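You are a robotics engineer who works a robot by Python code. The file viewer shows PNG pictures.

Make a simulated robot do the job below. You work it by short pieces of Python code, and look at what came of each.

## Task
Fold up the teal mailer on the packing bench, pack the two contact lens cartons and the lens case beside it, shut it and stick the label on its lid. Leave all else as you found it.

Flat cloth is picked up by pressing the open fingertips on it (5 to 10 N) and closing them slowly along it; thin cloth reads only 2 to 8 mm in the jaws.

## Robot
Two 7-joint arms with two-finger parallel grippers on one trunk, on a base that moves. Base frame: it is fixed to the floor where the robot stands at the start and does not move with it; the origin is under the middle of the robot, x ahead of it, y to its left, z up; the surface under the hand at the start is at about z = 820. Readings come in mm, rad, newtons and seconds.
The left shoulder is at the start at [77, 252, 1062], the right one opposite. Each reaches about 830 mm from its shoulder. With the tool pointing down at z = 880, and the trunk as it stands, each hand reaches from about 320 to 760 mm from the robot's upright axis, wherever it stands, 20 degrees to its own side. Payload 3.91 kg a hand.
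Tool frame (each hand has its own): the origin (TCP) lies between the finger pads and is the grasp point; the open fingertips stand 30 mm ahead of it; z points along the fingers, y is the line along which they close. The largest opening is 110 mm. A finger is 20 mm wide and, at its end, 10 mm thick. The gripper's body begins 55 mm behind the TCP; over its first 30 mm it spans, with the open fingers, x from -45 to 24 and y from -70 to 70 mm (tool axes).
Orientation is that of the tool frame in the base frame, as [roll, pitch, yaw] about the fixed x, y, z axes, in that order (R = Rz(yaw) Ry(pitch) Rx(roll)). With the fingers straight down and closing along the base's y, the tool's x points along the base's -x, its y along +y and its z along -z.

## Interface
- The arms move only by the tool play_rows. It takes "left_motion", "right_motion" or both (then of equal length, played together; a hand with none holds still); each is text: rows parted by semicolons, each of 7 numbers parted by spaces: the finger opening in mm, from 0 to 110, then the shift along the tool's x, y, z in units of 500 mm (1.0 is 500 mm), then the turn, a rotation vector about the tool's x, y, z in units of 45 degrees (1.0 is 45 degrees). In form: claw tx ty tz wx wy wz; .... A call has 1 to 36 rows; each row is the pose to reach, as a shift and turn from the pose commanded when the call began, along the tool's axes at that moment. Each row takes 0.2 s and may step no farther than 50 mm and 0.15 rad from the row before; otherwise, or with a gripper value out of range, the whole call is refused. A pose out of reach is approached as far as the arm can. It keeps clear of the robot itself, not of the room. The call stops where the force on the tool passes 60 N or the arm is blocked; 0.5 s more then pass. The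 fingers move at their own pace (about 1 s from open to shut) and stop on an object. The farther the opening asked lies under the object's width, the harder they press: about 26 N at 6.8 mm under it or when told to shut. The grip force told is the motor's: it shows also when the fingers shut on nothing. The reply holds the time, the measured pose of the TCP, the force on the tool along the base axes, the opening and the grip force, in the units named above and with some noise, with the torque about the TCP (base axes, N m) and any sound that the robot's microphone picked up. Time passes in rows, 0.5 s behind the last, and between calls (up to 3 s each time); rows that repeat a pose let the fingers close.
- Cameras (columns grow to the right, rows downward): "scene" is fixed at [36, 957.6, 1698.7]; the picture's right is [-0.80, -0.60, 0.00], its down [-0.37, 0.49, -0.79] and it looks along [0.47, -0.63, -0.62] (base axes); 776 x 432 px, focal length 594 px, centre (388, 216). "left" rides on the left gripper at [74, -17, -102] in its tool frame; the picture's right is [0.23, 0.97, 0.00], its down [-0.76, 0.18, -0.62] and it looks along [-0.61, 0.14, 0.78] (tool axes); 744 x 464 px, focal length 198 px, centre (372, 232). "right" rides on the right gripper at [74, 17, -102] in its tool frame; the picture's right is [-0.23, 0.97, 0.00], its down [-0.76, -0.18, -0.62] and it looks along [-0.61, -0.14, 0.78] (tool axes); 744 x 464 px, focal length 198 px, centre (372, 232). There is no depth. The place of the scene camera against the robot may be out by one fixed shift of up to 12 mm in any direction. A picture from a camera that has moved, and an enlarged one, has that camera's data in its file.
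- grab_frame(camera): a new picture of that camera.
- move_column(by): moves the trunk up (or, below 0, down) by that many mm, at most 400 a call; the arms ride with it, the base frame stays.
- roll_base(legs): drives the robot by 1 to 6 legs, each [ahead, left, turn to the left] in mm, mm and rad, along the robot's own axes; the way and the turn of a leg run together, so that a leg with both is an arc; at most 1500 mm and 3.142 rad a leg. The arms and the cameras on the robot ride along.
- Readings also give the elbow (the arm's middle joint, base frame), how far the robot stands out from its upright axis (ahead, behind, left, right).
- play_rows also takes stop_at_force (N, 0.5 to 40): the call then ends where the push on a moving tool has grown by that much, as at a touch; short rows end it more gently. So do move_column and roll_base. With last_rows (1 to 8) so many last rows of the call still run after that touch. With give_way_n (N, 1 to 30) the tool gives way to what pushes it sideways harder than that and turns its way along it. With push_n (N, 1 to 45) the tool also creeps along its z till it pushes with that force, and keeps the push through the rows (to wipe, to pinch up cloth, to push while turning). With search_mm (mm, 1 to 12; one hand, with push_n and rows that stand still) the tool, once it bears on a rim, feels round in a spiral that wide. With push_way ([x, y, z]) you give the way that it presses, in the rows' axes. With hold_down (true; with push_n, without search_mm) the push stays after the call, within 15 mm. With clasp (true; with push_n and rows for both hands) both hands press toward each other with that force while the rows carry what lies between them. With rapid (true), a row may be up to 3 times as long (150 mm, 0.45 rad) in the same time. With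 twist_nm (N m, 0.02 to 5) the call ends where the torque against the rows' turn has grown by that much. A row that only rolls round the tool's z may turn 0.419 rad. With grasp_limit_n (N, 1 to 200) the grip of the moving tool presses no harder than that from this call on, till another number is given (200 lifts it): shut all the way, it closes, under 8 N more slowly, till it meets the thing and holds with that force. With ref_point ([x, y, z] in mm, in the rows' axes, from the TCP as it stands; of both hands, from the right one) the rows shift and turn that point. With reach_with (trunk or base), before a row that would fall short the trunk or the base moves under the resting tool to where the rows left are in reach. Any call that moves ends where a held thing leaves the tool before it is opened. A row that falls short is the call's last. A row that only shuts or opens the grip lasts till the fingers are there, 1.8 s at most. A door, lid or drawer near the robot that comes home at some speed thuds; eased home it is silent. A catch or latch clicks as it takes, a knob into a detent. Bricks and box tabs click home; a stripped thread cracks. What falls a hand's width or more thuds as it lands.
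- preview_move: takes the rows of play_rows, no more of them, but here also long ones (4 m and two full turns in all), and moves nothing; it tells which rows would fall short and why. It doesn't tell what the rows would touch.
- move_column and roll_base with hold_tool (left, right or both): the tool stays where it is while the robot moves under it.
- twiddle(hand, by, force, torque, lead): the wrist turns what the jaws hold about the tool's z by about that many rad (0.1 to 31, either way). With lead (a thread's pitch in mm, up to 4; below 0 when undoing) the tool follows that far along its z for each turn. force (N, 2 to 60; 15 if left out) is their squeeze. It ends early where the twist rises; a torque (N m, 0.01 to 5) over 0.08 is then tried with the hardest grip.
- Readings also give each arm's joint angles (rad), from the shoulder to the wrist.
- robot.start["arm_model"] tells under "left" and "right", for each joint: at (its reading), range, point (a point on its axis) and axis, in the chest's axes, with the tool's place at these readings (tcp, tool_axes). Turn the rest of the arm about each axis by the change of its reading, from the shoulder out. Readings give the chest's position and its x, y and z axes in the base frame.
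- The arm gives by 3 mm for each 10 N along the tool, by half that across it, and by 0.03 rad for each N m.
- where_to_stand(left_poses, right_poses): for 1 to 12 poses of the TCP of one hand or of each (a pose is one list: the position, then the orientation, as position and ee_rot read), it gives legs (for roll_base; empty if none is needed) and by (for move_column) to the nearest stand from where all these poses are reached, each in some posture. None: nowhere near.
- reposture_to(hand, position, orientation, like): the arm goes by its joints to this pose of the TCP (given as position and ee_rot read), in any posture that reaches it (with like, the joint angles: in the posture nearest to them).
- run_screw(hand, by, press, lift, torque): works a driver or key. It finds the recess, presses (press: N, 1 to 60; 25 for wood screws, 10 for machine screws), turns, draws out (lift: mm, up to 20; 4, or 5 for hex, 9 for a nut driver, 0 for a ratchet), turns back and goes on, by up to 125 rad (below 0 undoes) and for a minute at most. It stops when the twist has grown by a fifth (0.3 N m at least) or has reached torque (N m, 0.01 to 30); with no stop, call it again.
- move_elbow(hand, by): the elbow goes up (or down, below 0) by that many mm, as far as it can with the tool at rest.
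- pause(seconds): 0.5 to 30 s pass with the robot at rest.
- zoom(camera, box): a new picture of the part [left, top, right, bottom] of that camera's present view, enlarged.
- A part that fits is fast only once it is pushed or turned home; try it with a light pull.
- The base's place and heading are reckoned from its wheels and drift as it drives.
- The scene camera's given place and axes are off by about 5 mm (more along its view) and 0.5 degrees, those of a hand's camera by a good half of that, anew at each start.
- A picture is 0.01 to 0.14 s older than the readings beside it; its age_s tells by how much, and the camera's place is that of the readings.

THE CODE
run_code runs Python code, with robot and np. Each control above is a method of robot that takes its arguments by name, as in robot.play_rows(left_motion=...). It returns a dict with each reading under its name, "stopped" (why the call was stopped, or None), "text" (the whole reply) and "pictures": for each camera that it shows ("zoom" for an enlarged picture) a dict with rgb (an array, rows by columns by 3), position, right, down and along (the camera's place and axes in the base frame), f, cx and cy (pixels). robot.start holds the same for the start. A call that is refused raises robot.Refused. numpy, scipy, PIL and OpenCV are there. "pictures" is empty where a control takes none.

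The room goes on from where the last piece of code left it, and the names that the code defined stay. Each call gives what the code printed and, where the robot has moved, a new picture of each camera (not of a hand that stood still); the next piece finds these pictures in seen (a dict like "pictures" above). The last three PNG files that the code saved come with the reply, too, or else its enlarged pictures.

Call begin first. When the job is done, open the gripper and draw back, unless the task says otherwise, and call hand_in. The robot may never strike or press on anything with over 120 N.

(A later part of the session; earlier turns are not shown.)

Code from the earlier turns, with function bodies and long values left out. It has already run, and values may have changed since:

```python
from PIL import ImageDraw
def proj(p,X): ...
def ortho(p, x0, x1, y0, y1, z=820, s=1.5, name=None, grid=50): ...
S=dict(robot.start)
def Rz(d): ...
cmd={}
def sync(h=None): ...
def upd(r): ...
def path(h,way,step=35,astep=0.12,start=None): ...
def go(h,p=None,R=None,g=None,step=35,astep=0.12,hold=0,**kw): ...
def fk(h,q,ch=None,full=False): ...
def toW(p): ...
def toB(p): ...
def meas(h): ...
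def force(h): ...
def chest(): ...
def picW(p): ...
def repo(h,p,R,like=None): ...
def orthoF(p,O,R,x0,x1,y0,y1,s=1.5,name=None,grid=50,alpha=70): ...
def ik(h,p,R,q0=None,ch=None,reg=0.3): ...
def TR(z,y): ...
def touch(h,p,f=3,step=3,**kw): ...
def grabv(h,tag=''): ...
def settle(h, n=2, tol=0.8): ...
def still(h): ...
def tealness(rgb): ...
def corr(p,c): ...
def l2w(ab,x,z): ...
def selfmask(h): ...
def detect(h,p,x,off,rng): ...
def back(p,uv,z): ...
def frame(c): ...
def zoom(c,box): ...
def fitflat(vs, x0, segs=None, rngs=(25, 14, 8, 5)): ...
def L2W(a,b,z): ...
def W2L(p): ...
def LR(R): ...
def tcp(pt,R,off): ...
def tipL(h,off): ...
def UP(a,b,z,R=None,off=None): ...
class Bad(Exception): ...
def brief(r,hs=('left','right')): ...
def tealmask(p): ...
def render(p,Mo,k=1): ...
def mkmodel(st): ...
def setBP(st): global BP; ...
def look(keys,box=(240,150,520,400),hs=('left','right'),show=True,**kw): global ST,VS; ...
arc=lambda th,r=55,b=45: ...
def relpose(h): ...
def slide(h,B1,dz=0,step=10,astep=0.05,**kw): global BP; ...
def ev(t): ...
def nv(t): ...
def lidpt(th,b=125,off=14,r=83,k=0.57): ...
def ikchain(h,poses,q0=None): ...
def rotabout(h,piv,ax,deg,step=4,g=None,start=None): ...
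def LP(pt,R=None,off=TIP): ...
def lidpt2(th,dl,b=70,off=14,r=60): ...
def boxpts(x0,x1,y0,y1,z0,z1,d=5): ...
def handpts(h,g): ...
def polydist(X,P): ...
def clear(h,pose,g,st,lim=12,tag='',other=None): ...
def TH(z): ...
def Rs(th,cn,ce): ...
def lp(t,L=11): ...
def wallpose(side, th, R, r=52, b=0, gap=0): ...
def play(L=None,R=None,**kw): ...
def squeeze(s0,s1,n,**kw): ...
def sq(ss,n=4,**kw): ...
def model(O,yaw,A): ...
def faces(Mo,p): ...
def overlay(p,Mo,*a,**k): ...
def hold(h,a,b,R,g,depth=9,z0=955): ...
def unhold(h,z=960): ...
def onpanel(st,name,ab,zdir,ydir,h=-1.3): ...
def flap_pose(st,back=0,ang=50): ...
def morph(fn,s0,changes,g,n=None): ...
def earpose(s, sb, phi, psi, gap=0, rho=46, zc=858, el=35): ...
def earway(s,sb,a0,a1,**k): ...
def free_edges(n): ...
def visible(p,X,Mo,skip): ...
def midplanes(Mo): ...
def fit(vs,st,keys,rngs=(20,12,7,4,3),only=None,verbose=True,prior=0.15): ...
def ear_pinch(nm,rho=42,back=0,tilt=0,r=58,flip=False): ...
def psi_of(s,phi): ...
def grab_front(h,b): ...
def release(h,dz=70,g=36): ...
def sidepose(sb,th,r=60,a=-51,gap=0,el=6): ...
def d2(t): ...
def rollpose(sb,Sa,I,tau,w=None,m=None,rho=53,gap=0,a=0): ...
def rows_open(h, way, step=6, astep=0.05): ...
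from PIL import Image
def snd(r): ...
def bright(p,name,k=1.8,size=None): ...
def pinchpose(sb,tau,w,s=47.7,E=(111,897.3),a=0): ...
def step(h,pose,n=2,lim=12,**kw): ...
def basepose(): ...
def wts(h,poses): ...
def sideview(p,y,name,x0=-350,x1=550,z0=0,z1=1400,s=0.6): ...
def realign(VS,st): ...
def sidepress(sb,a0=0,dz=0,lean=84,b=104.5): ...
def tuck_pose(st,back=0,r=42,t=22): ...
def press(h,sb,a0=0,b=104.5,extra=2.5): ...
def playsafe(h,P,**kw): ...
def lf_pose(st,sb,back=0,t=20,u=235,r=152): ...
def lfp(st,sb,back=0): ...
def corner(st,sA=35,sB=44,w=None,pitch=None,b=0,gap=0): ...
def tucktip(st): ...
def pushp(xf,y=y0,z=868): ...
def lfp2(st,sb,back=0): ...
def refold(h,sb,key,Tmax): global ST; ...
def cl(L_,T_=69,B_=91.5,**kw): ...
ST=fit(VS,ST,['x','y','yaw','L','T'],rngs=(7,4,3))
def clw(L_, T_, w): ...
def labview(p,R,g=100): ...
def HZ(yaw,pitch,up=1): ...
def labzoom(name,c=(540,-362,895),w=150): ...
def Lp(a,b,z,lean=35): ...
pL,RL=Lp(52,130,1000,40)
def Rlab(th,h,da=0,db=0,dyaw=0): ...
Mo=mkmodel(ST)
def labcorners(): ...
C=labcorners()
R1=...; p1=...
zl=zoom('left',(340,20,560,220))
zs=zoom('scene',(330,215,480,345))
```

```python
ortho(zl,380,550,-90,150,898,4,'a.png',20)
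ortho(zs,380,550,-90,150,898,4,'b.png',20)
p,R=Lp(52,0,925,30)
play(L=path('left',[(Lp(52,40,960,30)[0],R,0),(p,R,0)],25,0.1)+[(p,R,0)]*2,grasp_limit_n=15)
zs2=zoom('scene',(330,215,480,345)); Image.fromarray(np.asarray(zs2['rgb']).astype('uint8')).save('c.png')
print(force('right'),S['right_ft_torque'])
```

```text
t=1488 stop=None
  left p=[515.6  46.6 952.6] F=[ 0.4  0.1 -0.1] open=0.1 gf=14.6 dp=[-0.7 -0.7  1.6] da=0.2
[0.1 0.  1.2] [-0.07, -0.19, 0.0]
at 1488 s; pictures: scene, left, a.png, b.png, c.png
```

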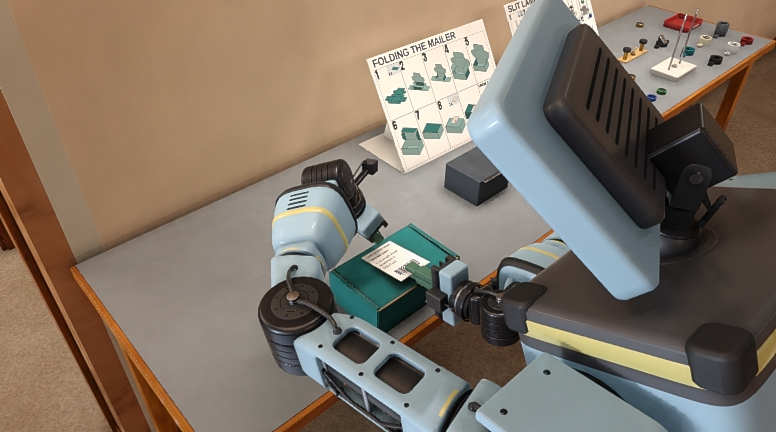

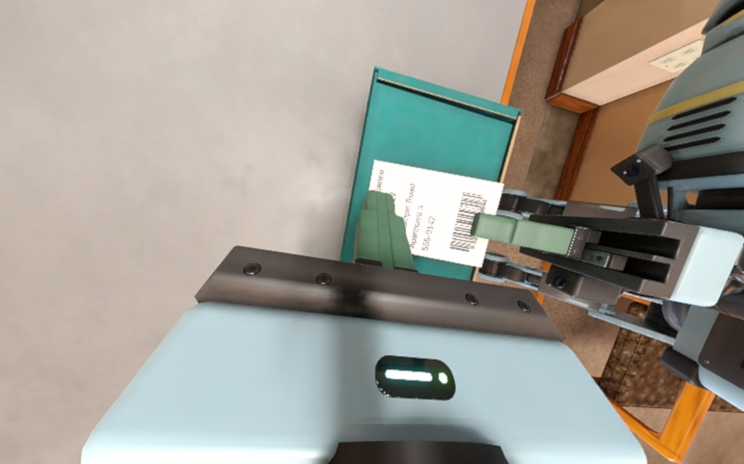

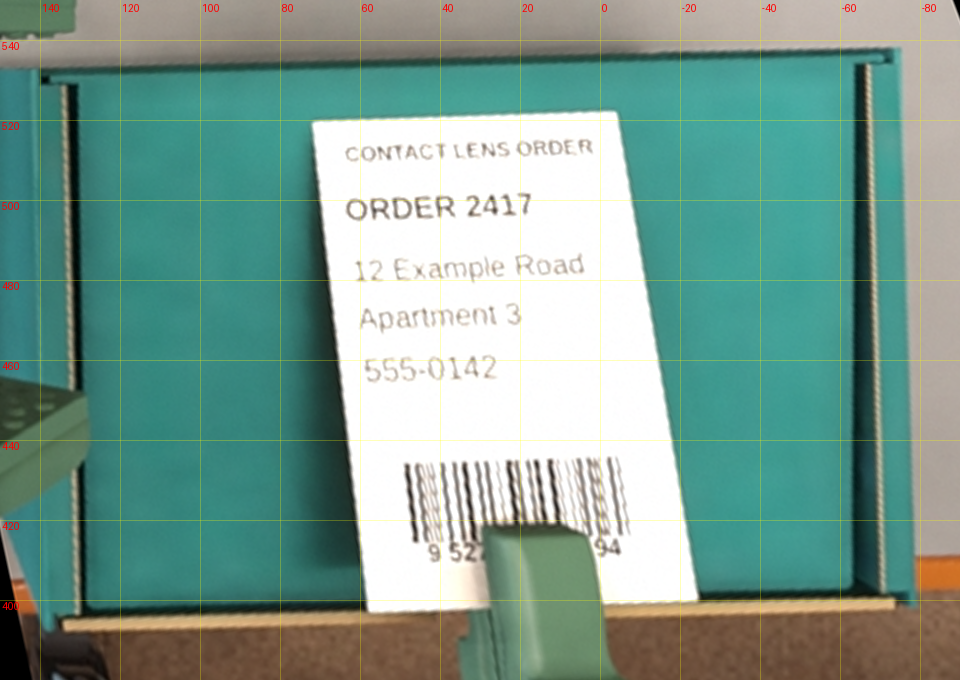

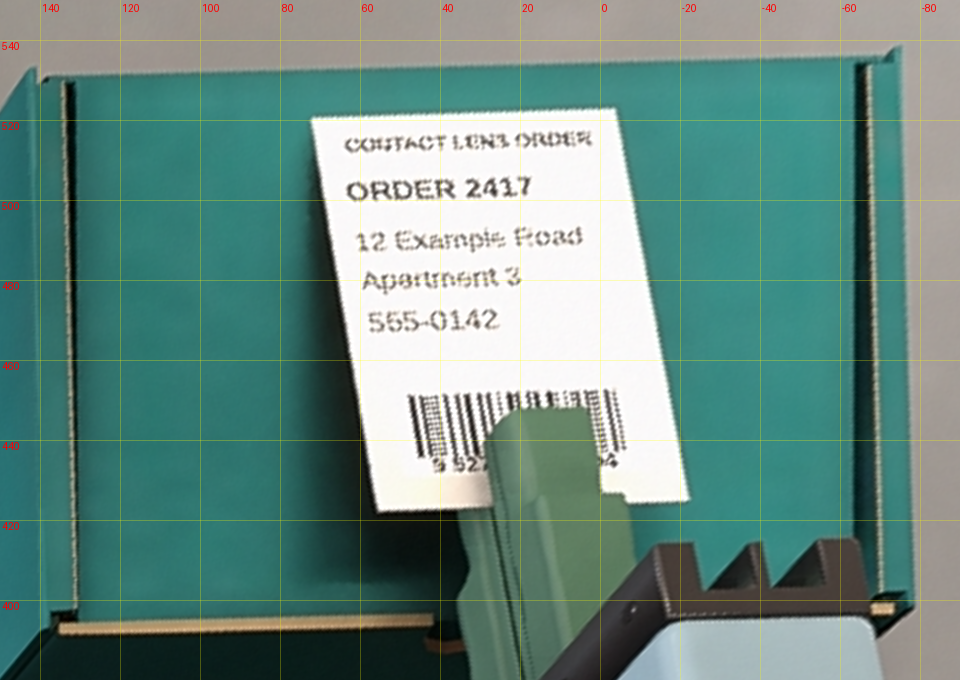

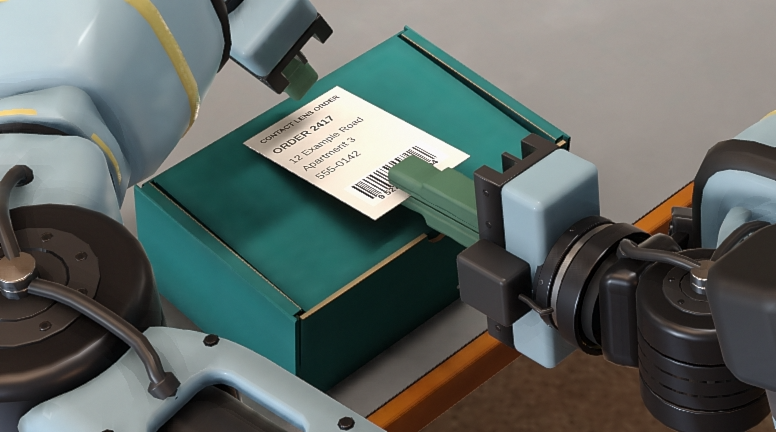

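```python
for h,da in ((0.5,4),(0.5,6.5),(-2.5,6.5)):
    p1,R1=Rlab(10.5,h,da=da,db=2)
    step('right',(p1,R1,0),n=3,lim=4)
    print(np.round([W2L(q) for q in labcorners()[2:]],1).tolist())
for z_ in (912,907,905,903.5,902,900.5,899):
    p,R=Lp(56,2,z_,30)
    step('left',(p,R,0),n=3,lim=4)
    upd(robot.pause(seconds=0.5)); fl=np.array(S['left_mean force']); print('   ',z_,fl,S['right_mean force'],S['right_ft_torque'])
    if fl[2]>2.2: break
zs=zoom('scene',(330,215,480,345)); zl=zoom('left',(320,110,540,290))
```

```text
g=0.0 open=0.4 gf=18.5 F [ 0.8 -0.1  0.6] T [0.0, 0.05, 0.03] [-68.2   1.1 922. ] []
[[58.4, -35.9, 898.1], [57.8, 40.1, 898.5]]
g=0.0 open=0.4 gf=18.0 F [ 0.3  0.6 -0.3] T [0.01, 0.0, 0.0] [-64.3   2.2 922.1] []
[[62.2, -34.8, 898.2], [61.7, 41.2, 898.6]]
g=0.0 open=0.4 gf=18.4 F [-0.5 -1.1  0.9] T [-0.07, -0.11, -0.02] [-63.1   0.5 919.6] []
[[63.5, -36.6, 896.5], [63.1, 39.4, 896.9]]
g=0.0 open=0.1 gf=14.3 F [-0.2  1.   0. ] T [0.01, 0.01, -0.02] [ 56.4  16.2 939.2] []
    912 [0.  0.3 0.5] [0.05, 0.08, 0.98] [-0.11, -0.11, -0.01]
g=0.0 open=0.1 gf=14.9 F [ 0.1 -0.2 -0.3] T [0.01, -0.01, -0.03] [ 57.4  17.4 934.3] []
    907 [-0.2  0.  -0.2] [-0.09, -0.09, 0.97] [-0.09, -0.14, 0.02]
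g=0.0 open=0.1 gf=14.9 F [-0.  -0.3  0.9] T [-0.02, 0.0, -0.01] [ 57.2  16.3 932.5] []
    905 [-0.1  0.4 -0. ] [-0.12, 0.22, 1.12] [-0.1, -0.09, -0.04]
g=0.0 open=0.1 gf=14.9 F [-0.8 -0.2  2.1] T [-0.01, 0.03, 0.0] [ 56.3  16.3 930.3] []
    903.5 [ 0.  -0.1  1.4] [0.26, 0.28, 0.87] [-0.07, -0.15, 0.03]
g=0.0 open=0.1 gf=15.3 F [ 0.5 -0.3  2.6] T [-0.05, 0.02, -0.02] [ 56.1  16.3 930. ] []
    902 [ 0.4 -0.4  2.4] [-0.08, -0.15, 0.87] [-0.07, -0.11, 0.0]
at 1496 s; pictures: scene, left, 2401_zoom.png, 2402_zoom.png
```

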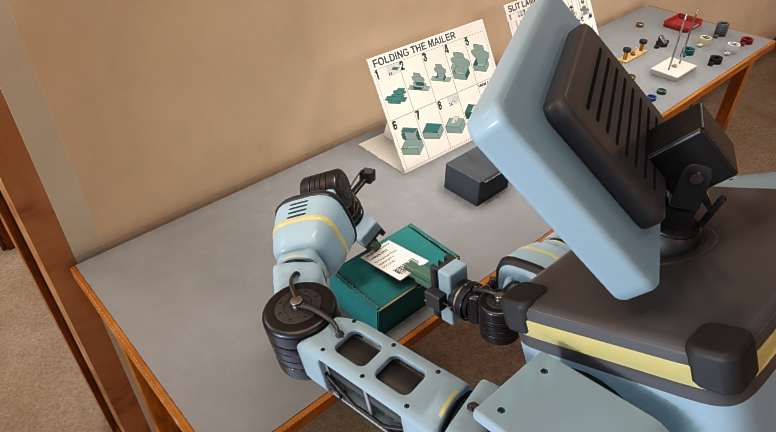

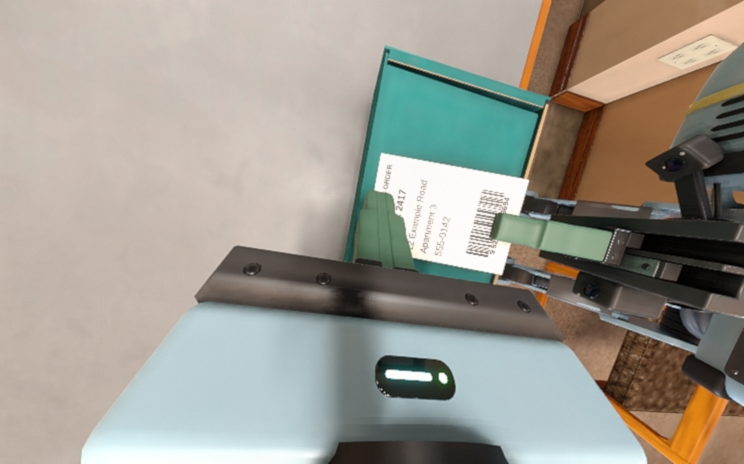

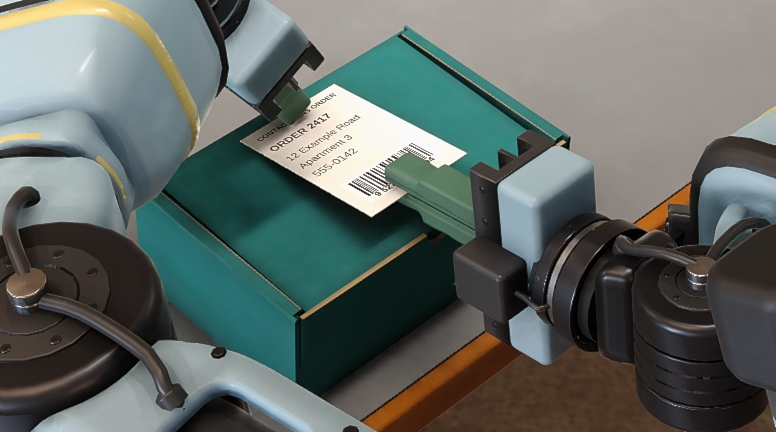

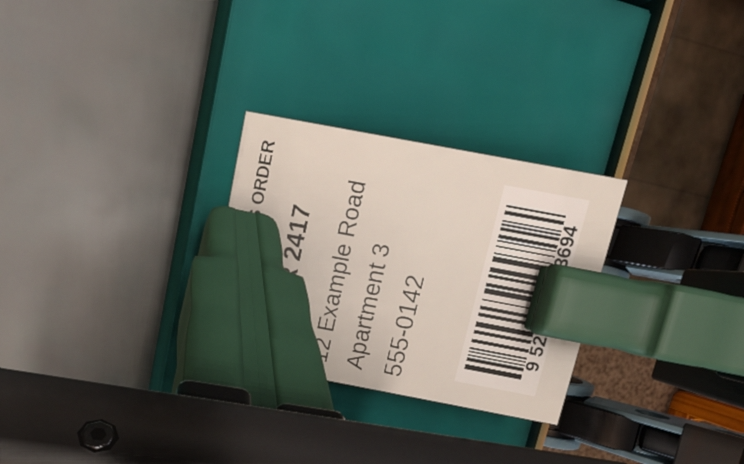

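```python
p,R=Lp(56,2,899.5,30); step('left',(p,R,0),n=3,lim=8)
p1,R1=Rlab(10.5,-2.5,da=6.5,db=2)
step('right',(p1,R1,8),n=5,lim=4); print(force('left'))
zr=zoom('right',(290,90,490,250))
ax=Rz(ST['yaw'])@np.array([1,0,0.])
for d in (5,10,15,20,28):
    step('right',(p1-ax*d+np.array([0,0,-min(d,10)*0.1]),R1,8),n=2,lim=4); print('   left',force('left'))
zs=zoom('scene',(330,215,480,345)); zl=zoom('left',(320,110,540,290))
```

```text
g=0.0 open=0.1 gf=14.8 F [-0.4 -1.3  6.3] T [-0.03, 0.1, 0.0] [ 56.6  17.8 930.3] []
g=8.0 open=8.3 gf=0.4 F [-0.7  0.6 -1.5] T [-0.02, 0.01, 0.02] [-64.6  -0.8 919.7] []
[0.3 0.2 5.8]
g=8.0 open=8.3 gf=0.1 F [-0.1 -0.5 -0.9] T [0.01, 0.01, 0.0] [-69.5   2.  917.4] []
   left [-1.6  0.2  6.4]
g=8.0 open=8.3 gf=0.1 F [ 1.1 -0.2 -0.4] T [0.0, 0.0, -0.03] [-75.3   0.9 919.8] []
   left [0.1 0.3 5.5]
g=8.0 open=8.3 gf=0.3 F [ 1.2 -0.1 -0.1] T [0.05, 0.03, 0.0] [-79.6   1.  916.8] []
   left [ 0.2 -0.2  6. ]
g=8.0 open=8.2 gf=0.1 F [1.  0.7 0.7] T [0.03, 0.02, -0.01] [-84.6   1.  917.5] []
   left [-0.5  0.9  6.1]
g=8.0 open=8.2 gf=0.0 F [ 0.6 -0.1  0.8] T [-0.04, -0.02, 0.01] [-93.1  -0.1 918.3] []
   left [-0.7 -0.2  4.8]
at 1501 s; pictures: scene, right, 2408_zoom.png, 2419_zoom.png, 2420_zoom.png
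```

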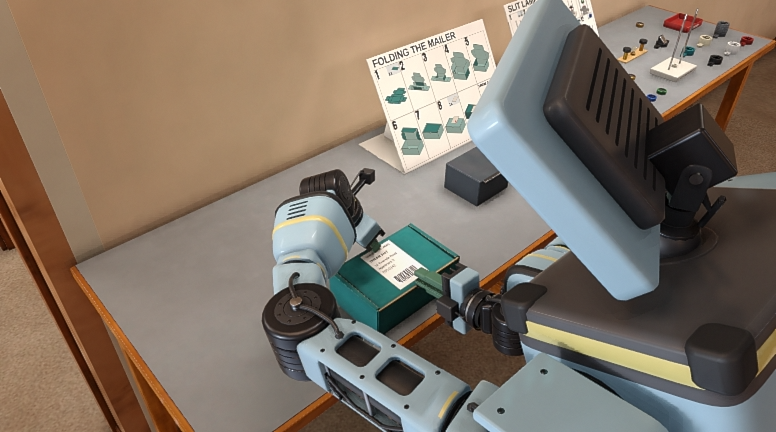

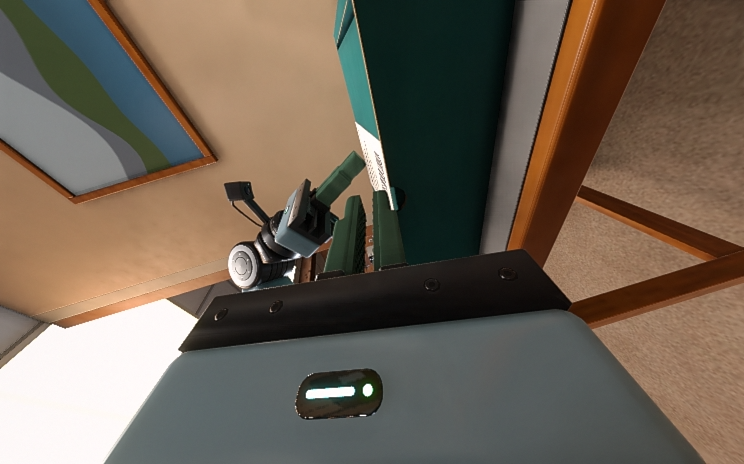

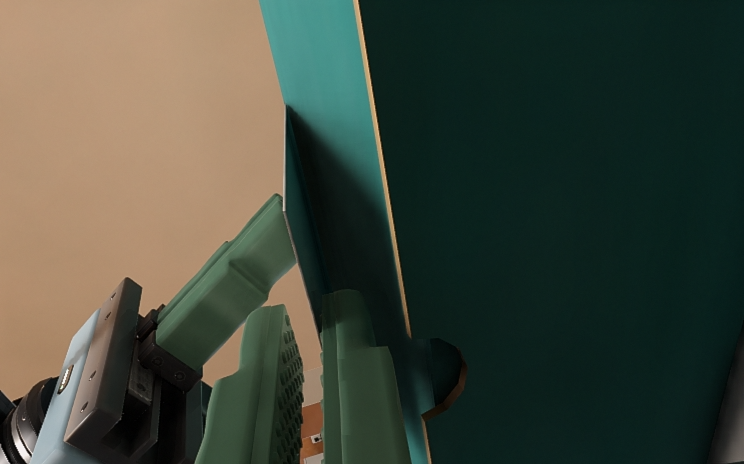

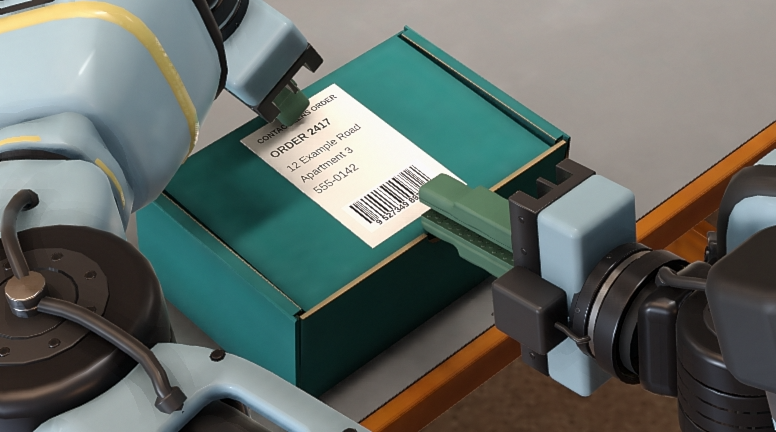

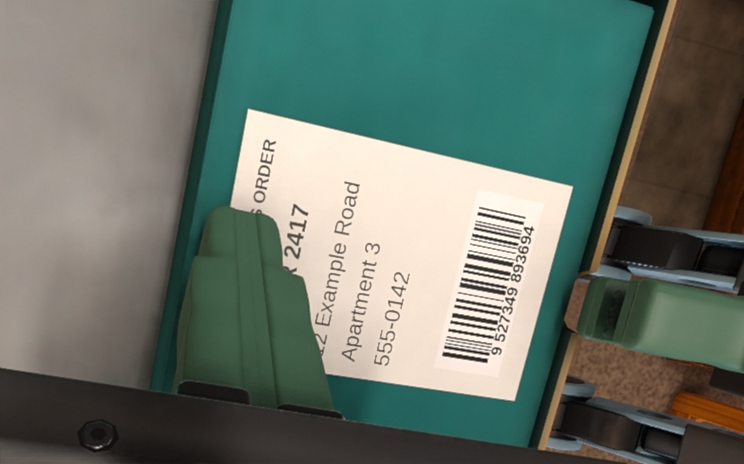

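```python
pr=cmd['right'][0]
play(R=path('right',[(pr+np.array([-5,0,25]),R1,8),(np.array([375,-170,975.]),HZ(1.7,10,-1),8)],25,0.1),quiet=True)
def presslab(a,b,F=9,lean=15,dwell=1.5):
    p,R=Lp(a,b,914,lean); go('left',p,R,0,step=25,quiet=True)
    p,R=Lp(a,b,904,lean); go('left',p,R,0,step=10,quiet=True)
    z_=901.
    for i in range(8):
        p,R=Lp(a,b,z_,lean); r=go('left',p,R,0,step=3,hold=2,quiet=True); f=force('left')[2]
        if snd(r): print('   sound',snd(r))
        if f>F-1: break
        z_-=np.clip((F-max(f,0))*0.4,1,3)
    upd(robot.pause(seconds=dwell)); print((a,b),'z',round(z_,1),'F',S['left_mean force'],'tip z',round(float((meas('left')[0]+30*meas('left')[1][:,2])[2]),1),snd(S))
    p,R=Lp(a,b,914,lean); go('left',p,R,0,step=6,quiet=True)
p,R=Lp(56,2,915,30); go('left',p,R,0,step=6,quiet=True)
presslab(0,2)
zs=zoom('scene',(330,215,480,345)); zl=zoom('left',(270,90,500,290))
```

```text
(0, 2) z 893.4 F [-0.54, 0.68, 9.15] tip z 898.1 []
at 1513 s; pictures: scene, right, left, 2441_zoom.png, 2442_zoom.png
```

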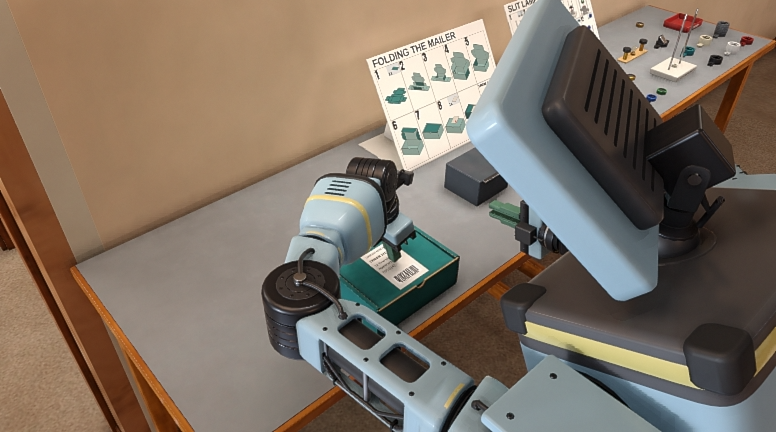

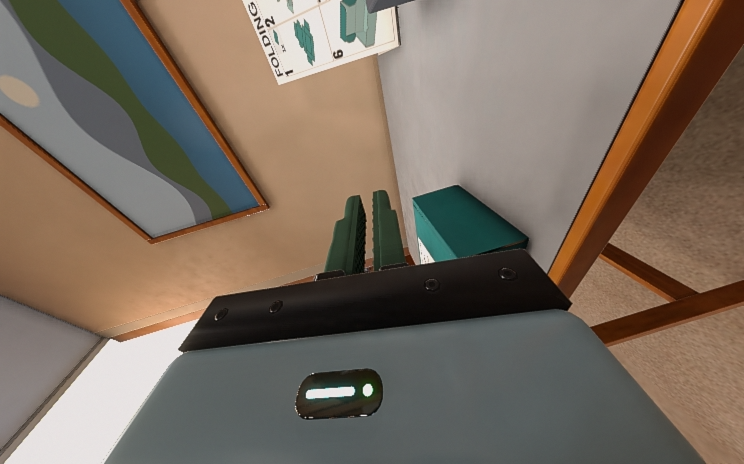

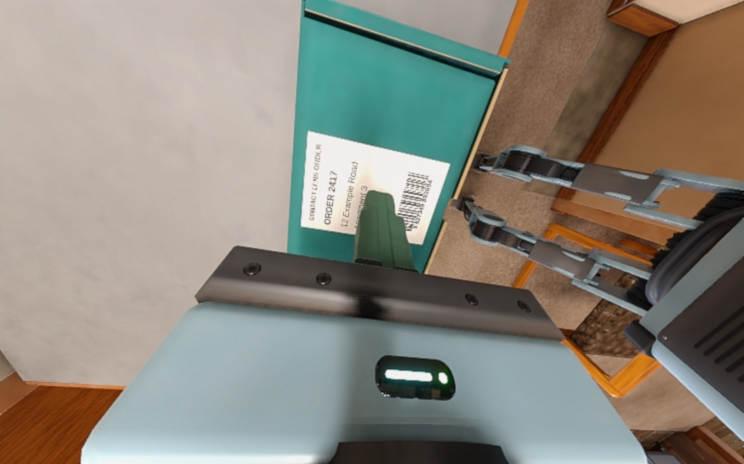

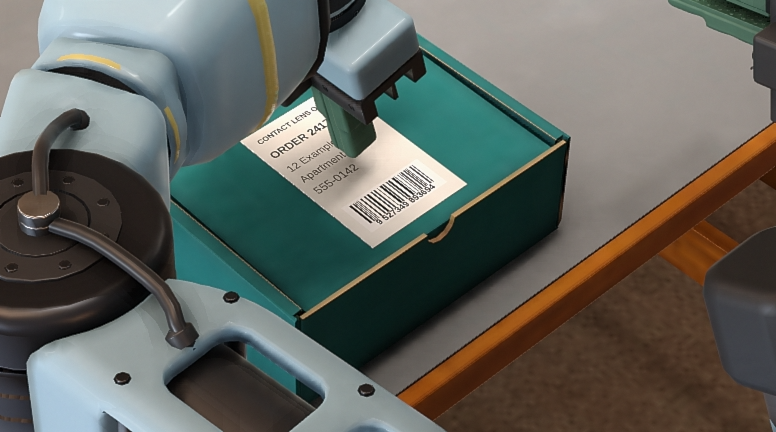

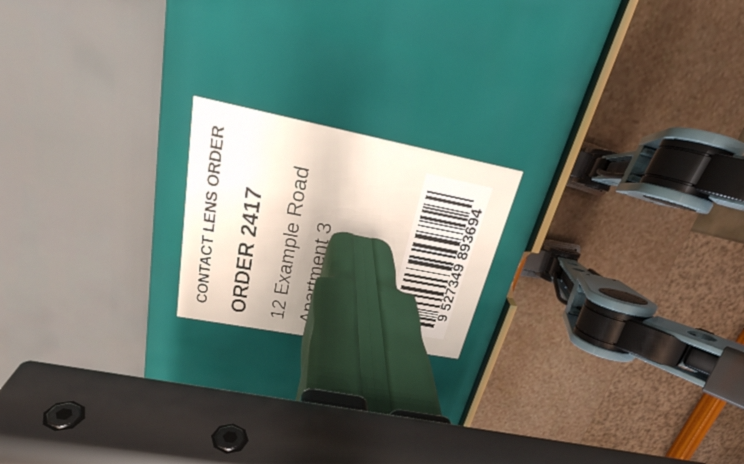

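```python
for a,b in ((44,17),(44,-31),(0,-31),(-42,-31),(-42,-7),(-42,17),(0,17)):
    presslab(a,b,F=8,dwell=1.0)
p,R=Lp(0,30,990,30); go('left',p,R,40,step=25,quiet=True)
zs=zoom('scene',(330,215,480,345)); zl=zoom('left',(280,40,520,260))
```

```text
(44, 17) z 895.0 F [-0.06, 0.97, 7.2] tip z 898.7 []
(44, -31) z 895.1 F [-0.3, 0.34, 7.52] tip z 900.3 []
(0, -31) z 894.0 F [-0.31, 0.94, 7.57] tip z 900.1 []
(-42, -31) z 892.1 F [-0.17, 0.62, 7.69] tip z 896.2 []
(-42, -7) z 891.9 F [2.67, 0.28, 7.72] tip z 897.1 []
(-42, 17) z 892.2 F [-0.51, 1.09, 7.49] tip z 897.3 []
(0, 17) z 893.6 F [-1.84, -0.06, 6.79] tip z 899.1 []
at 1561 s; pictures: scene, left, 2557_zoom.png, 2558_zoom.png
```

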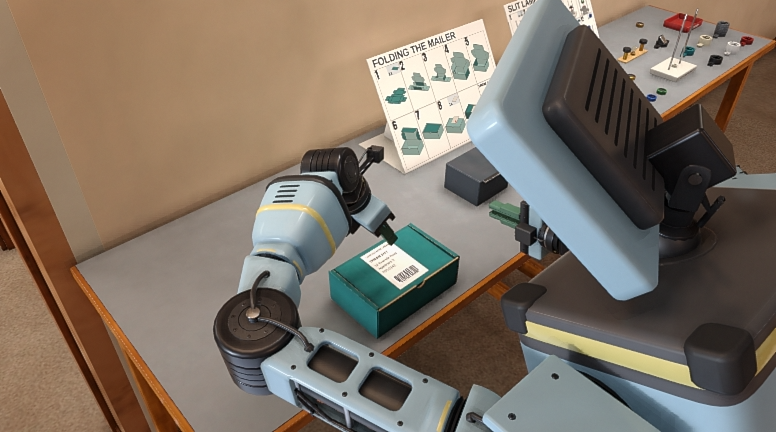

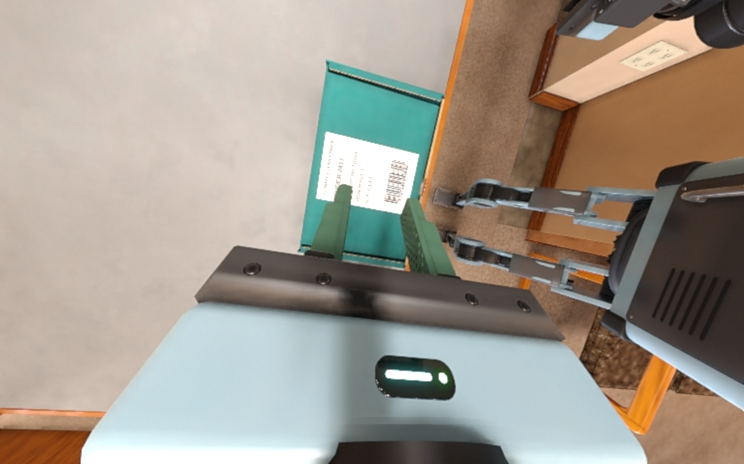

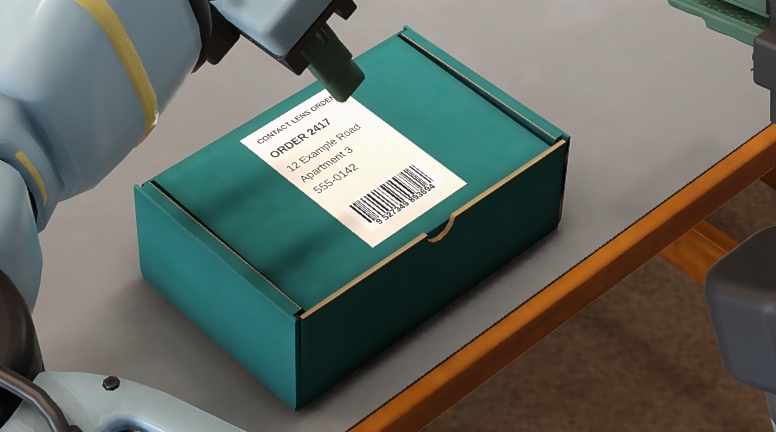

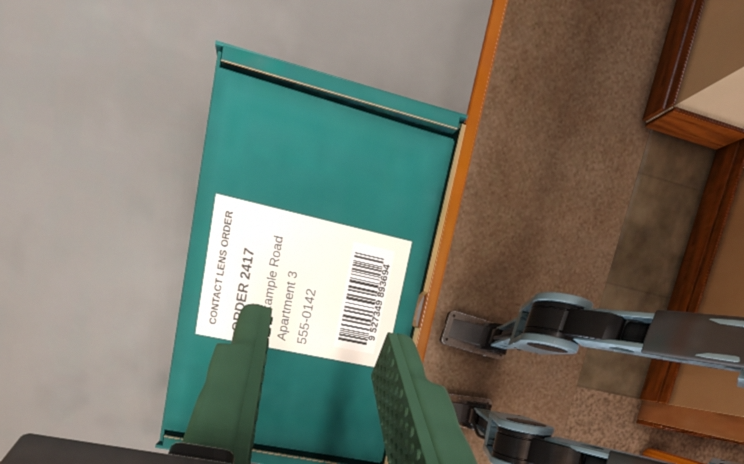

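```python
BOXZ=(330,215,480,345)
p,R=Lp(0,60,990,30); go('left',p,R,0,step=25,hold=3,quiet=True)
z0=zoom('scene',BOXZ)
p,R=Lp(0,-5,912,15); go('left',p,R,0,step=25,quiet=True)
for z_ in (903,901,899.5,898.5,897.5):
    p,R=Lp(0,-5,z_,15); go('left',p,R,0,step=3,hold=2,quiet=True); upd(robot.pause(seconds=0.5)); f=S['left_mean force']; print(z_,f)
    if f[2]>2: break
for db in (2,4,6,8):
    p,R=Lp(0,-5-db,z_,15); go('left',p,R,0,step=2,hold=2,quiet=True); upd(robot.pause(seconds=0.5)); print(db,S['left_mean force'],np.round(W2L(meas('left')[0]),1))
p,R=Lp(0,-13,915,15); go('left',p,R,0,step=6,quiet=True)
p,R=Lp(0,60,990,30); go('left',p,R,0,step=25,hold=3,quiet=True)
z1=zoom('scene',BOXZ)
A=np.asarray(z0['rgb']).astype(float); B_=np.asarray(z1['rgb']).astype(float)
def cen(A):
    m=(A.min(2)>170); m[:70]=False; m[:,:230]=False; m[:,480:]=False; m[260:]=False
    from scipy import ndimage as ni
    m=ni.binary_fill_holes(ni.binary_closing(m,iterations=3)); yy,xx=np.nonzero(m); return xx.mean(),yy.mean(),len(xx)
print(cen(A),cen(B_))
Image.fromarray(np.clip(128+2*(B_-A),0,255).astype('uint8')).save('a.png')
Image.fromarray(B_.astype('uint8')).save('b.png')
```

```text
903 [0.2, 0.05, -0.14]
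901 [0.31, -0.19, -0.09]
899.5 [0.07, -0.05, -0.2]
898.5 [-0.17, 0.23, -0.17]
897.5 [0.3, 0.11, 2.24]
2 [0.4, 2.09, 2.82] [  0.1   0.8 927.5]
4 [-0.36, 1.64, 2.74] [ -0.6   0.5 926.9]
6 [-0.1, 1.95, 2.5] [  0.8  -1.7 926.7]
8 [0.84, 1.61, 2.38] [ -0.6  -2.4 926.1]
(np.float64(353.1474977558348), np.float64(164.05896543985637), 17824) (np.float64(356.3570503799606), np.float64(161.36639459611595), 17765)
at 1578 s; pictures: scene, left, a.png, b.png
```

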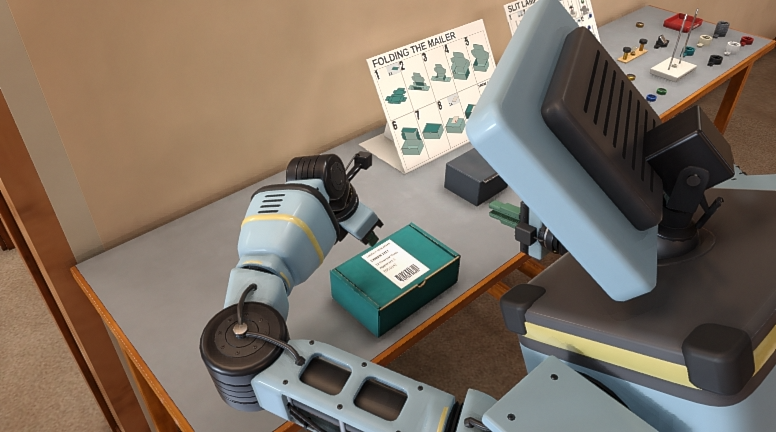

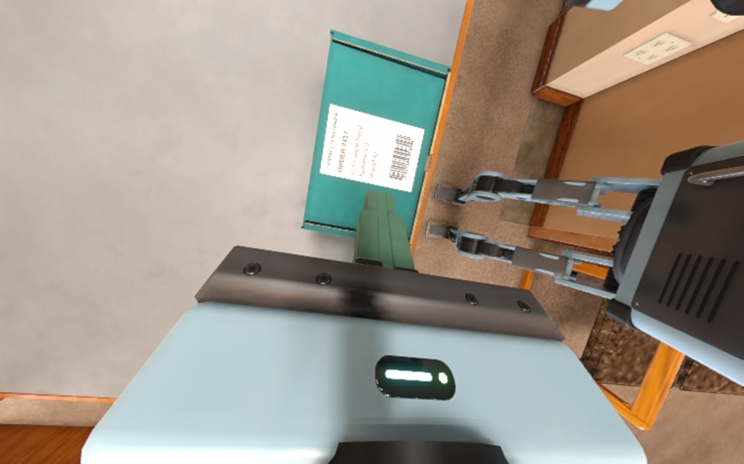

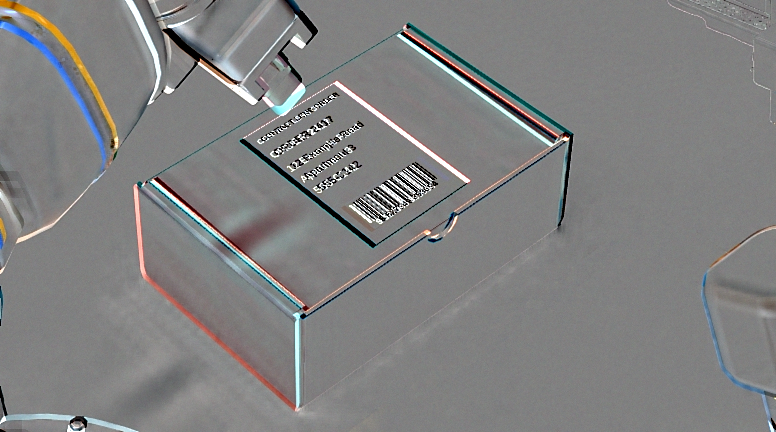

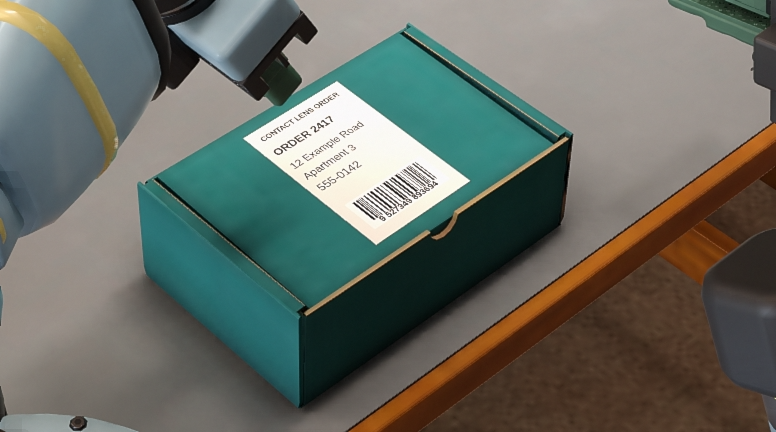

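```python
p,R=Lp(0,170,1010,35); go('left',p,R,80,step=25,quiet=True,grasp_limit_n=200)
play(R=path('right',[(np.array([400,-200,1010.]),HZ(20,35,-1),80)],25,0.1),quiet=True,grasp_limit_n=200)
z2=zoom('scene',BOXZ)
upd(robot.pause(seconds=30))
z3=zoom('scene',BOXZ)
look(['x','y','yaw','L','B','F'],hs=('left','right'),show=False)
print({k:round(float(ST[k]),1) for k in ('x','y','yaw','L','B','F')})
A=np.asarray(z2['rgb']).astype(float); B_=np.asarray(z3['rgb']).astype(float)
Image.fromarray(np.vstack([B_,np.clip(128+2*(B_-A),0,255)]).astype('uint8')).save('a.png')
def boxzoom(h,name):
    f=frame(h); uv,_=proj(f,np.array([L2W(a,b,z) for a in(-75,75) for b in(-112,112) for z in(820,900)])); lo=uv.min(0)-8; hi=uv.max(0)+8
    z=zoom(h,(int(max(lo[0],0)),int(max(lo[1],0)),int(min(hi[0],744)),int(min(hi[1],464))))
    im=Image.fromarray(np.asarray(z['rgb']).astype('uint8')); im.resize((int(im.width*1.6),int(im.height*1.6)),Image.LANCZOS).save(name); return z
zl=boxzoom('left','b.png')
ortho(zl,380,550,-90,150,897,4,'c.png',20)
```

```text
x=467.0(0.3) y=28.1(0.1) yaw=1.6(0.1) L=88.0(0.4) B=91.7(0.3) F=90.3(0.3) n=353 ridge=23 med=0.53
{'x': 467.0, 'y': 28.1, 'yaw': 1.6, 'L': 88.0, 'B': 91.7, 'F': 90.3}
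at 1612 s; pictures: scene, right, left, a.png, b.png, c.png
```

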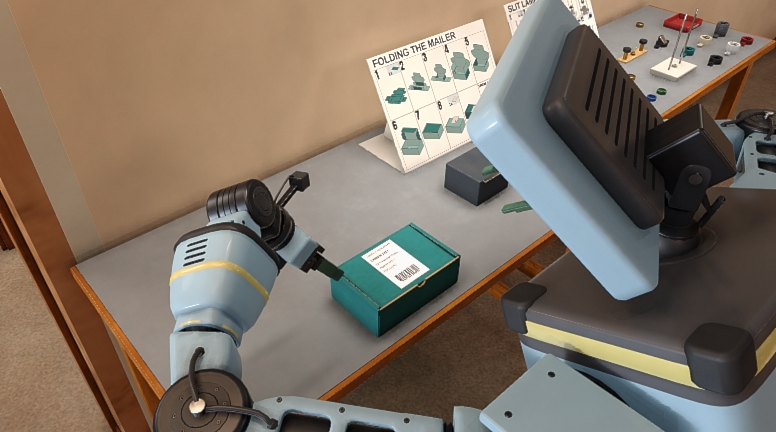

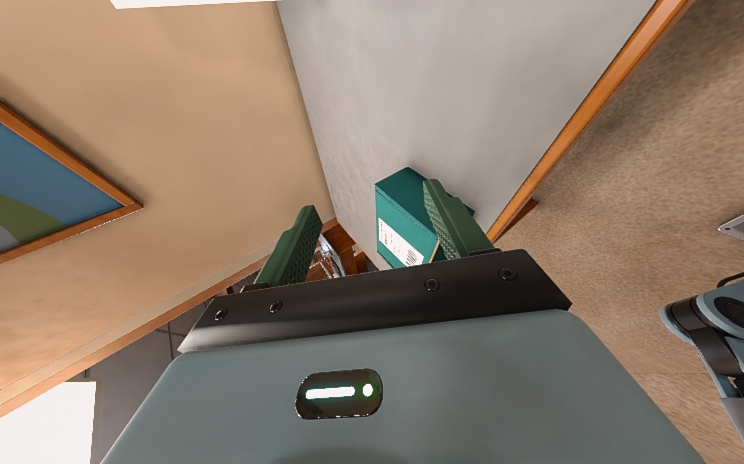

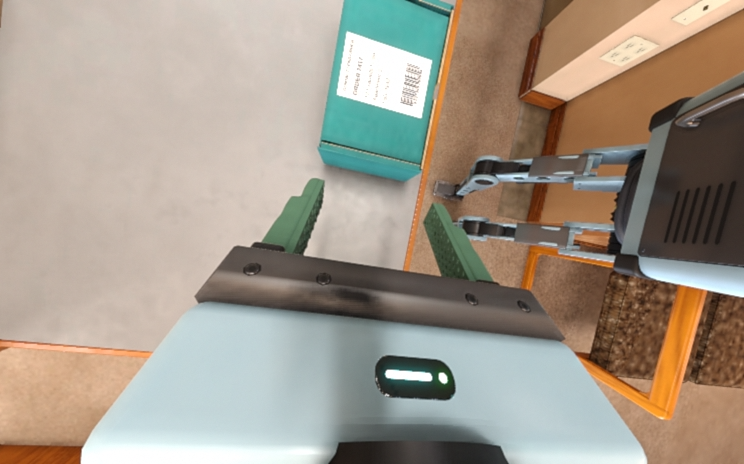

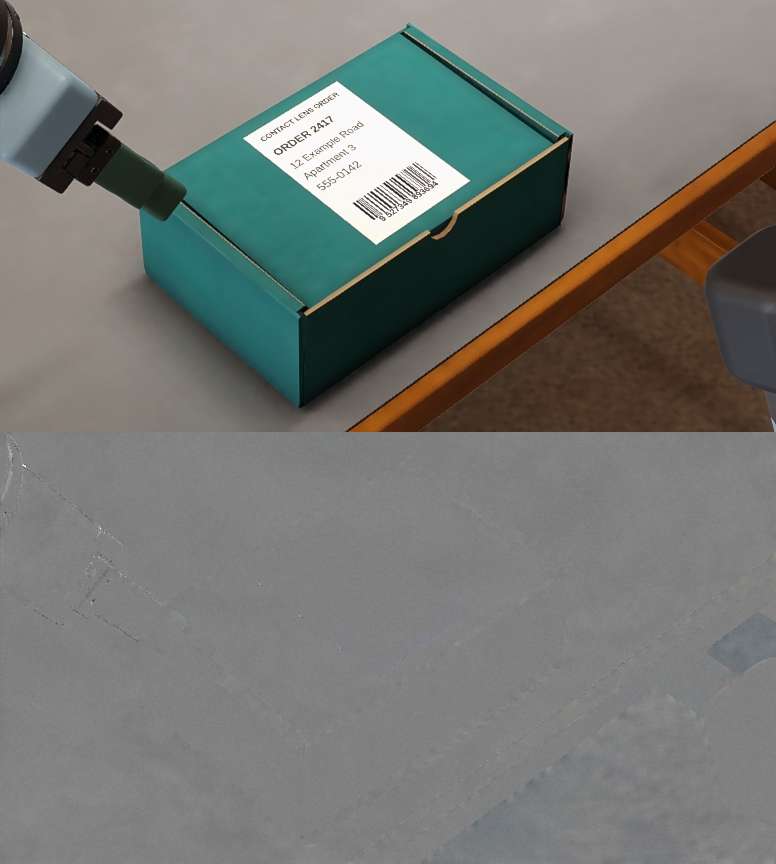

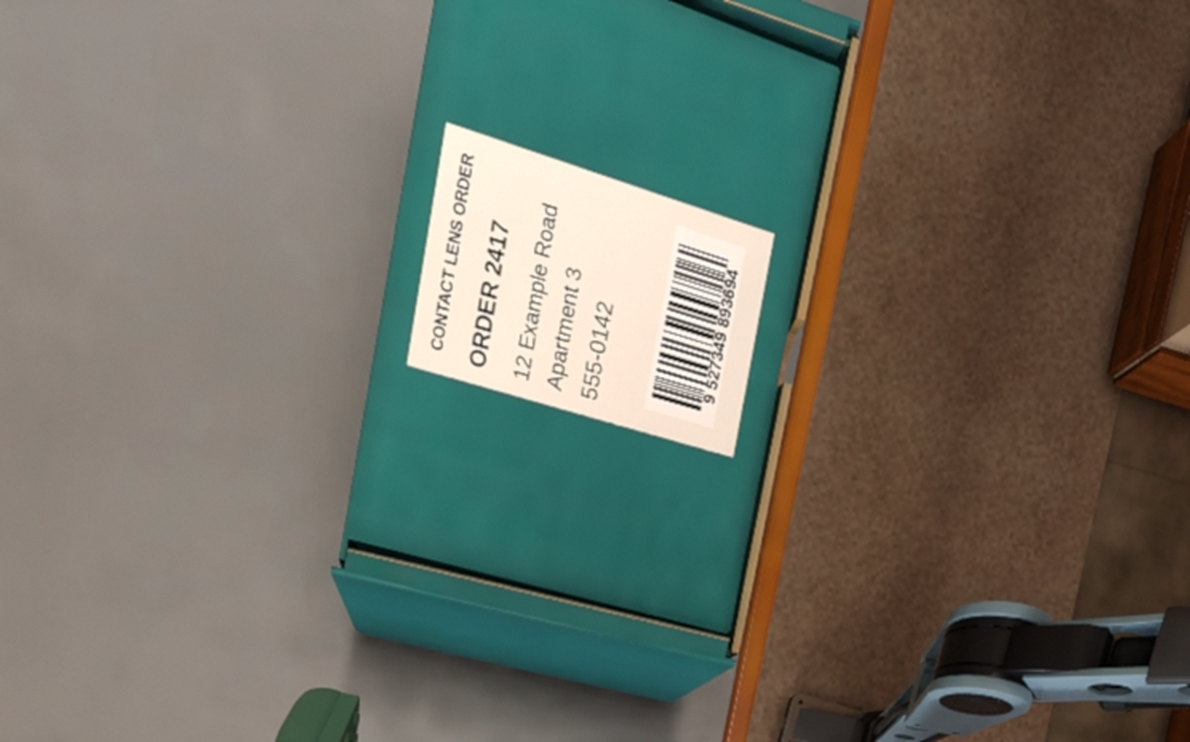

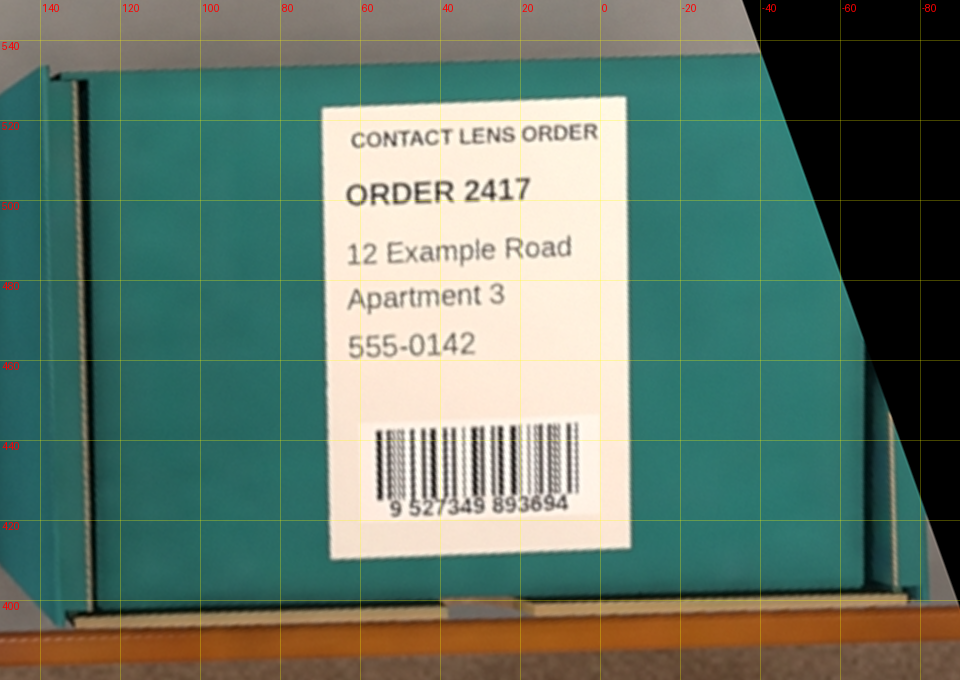

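```python
go('left',cmd['left'][0]+np.array([-40,60,30]),cmd['left'][1],80,quiet=True)
upd(robot.roll_base(legs=[[-150,0,0]])); sync()
print(S['stopped'],force('left'),force('right'),S['left_opening'],S['right_opening'],meas('left')[0],meas('right')[0])
A=np.asarray(robot.start['pictures']['scene']['rgb']).astype('uint8'); B_=np.asarray(frame('scene')['rgb']).astype('uint8')
Image.fromarray(np.vstack([A,B_])).resize((1164,1296),Image.LANCZOS).save('a.png')
z=zoom('scene',(310,130,530,350)); Image.fromarray(np.asarray(z['rgb']).astype('uint8')).save('b.png')
```

```text
None [ 0.3  0.1 -0.4] [ 1.4 -0.1 -0.8] 80.2 80.3 [ 270.1  275.8 1065. ] [ 249.9 -204.8 1009.2]
at 1615 s; pictures: scene, right, left, a.png, b.png
```

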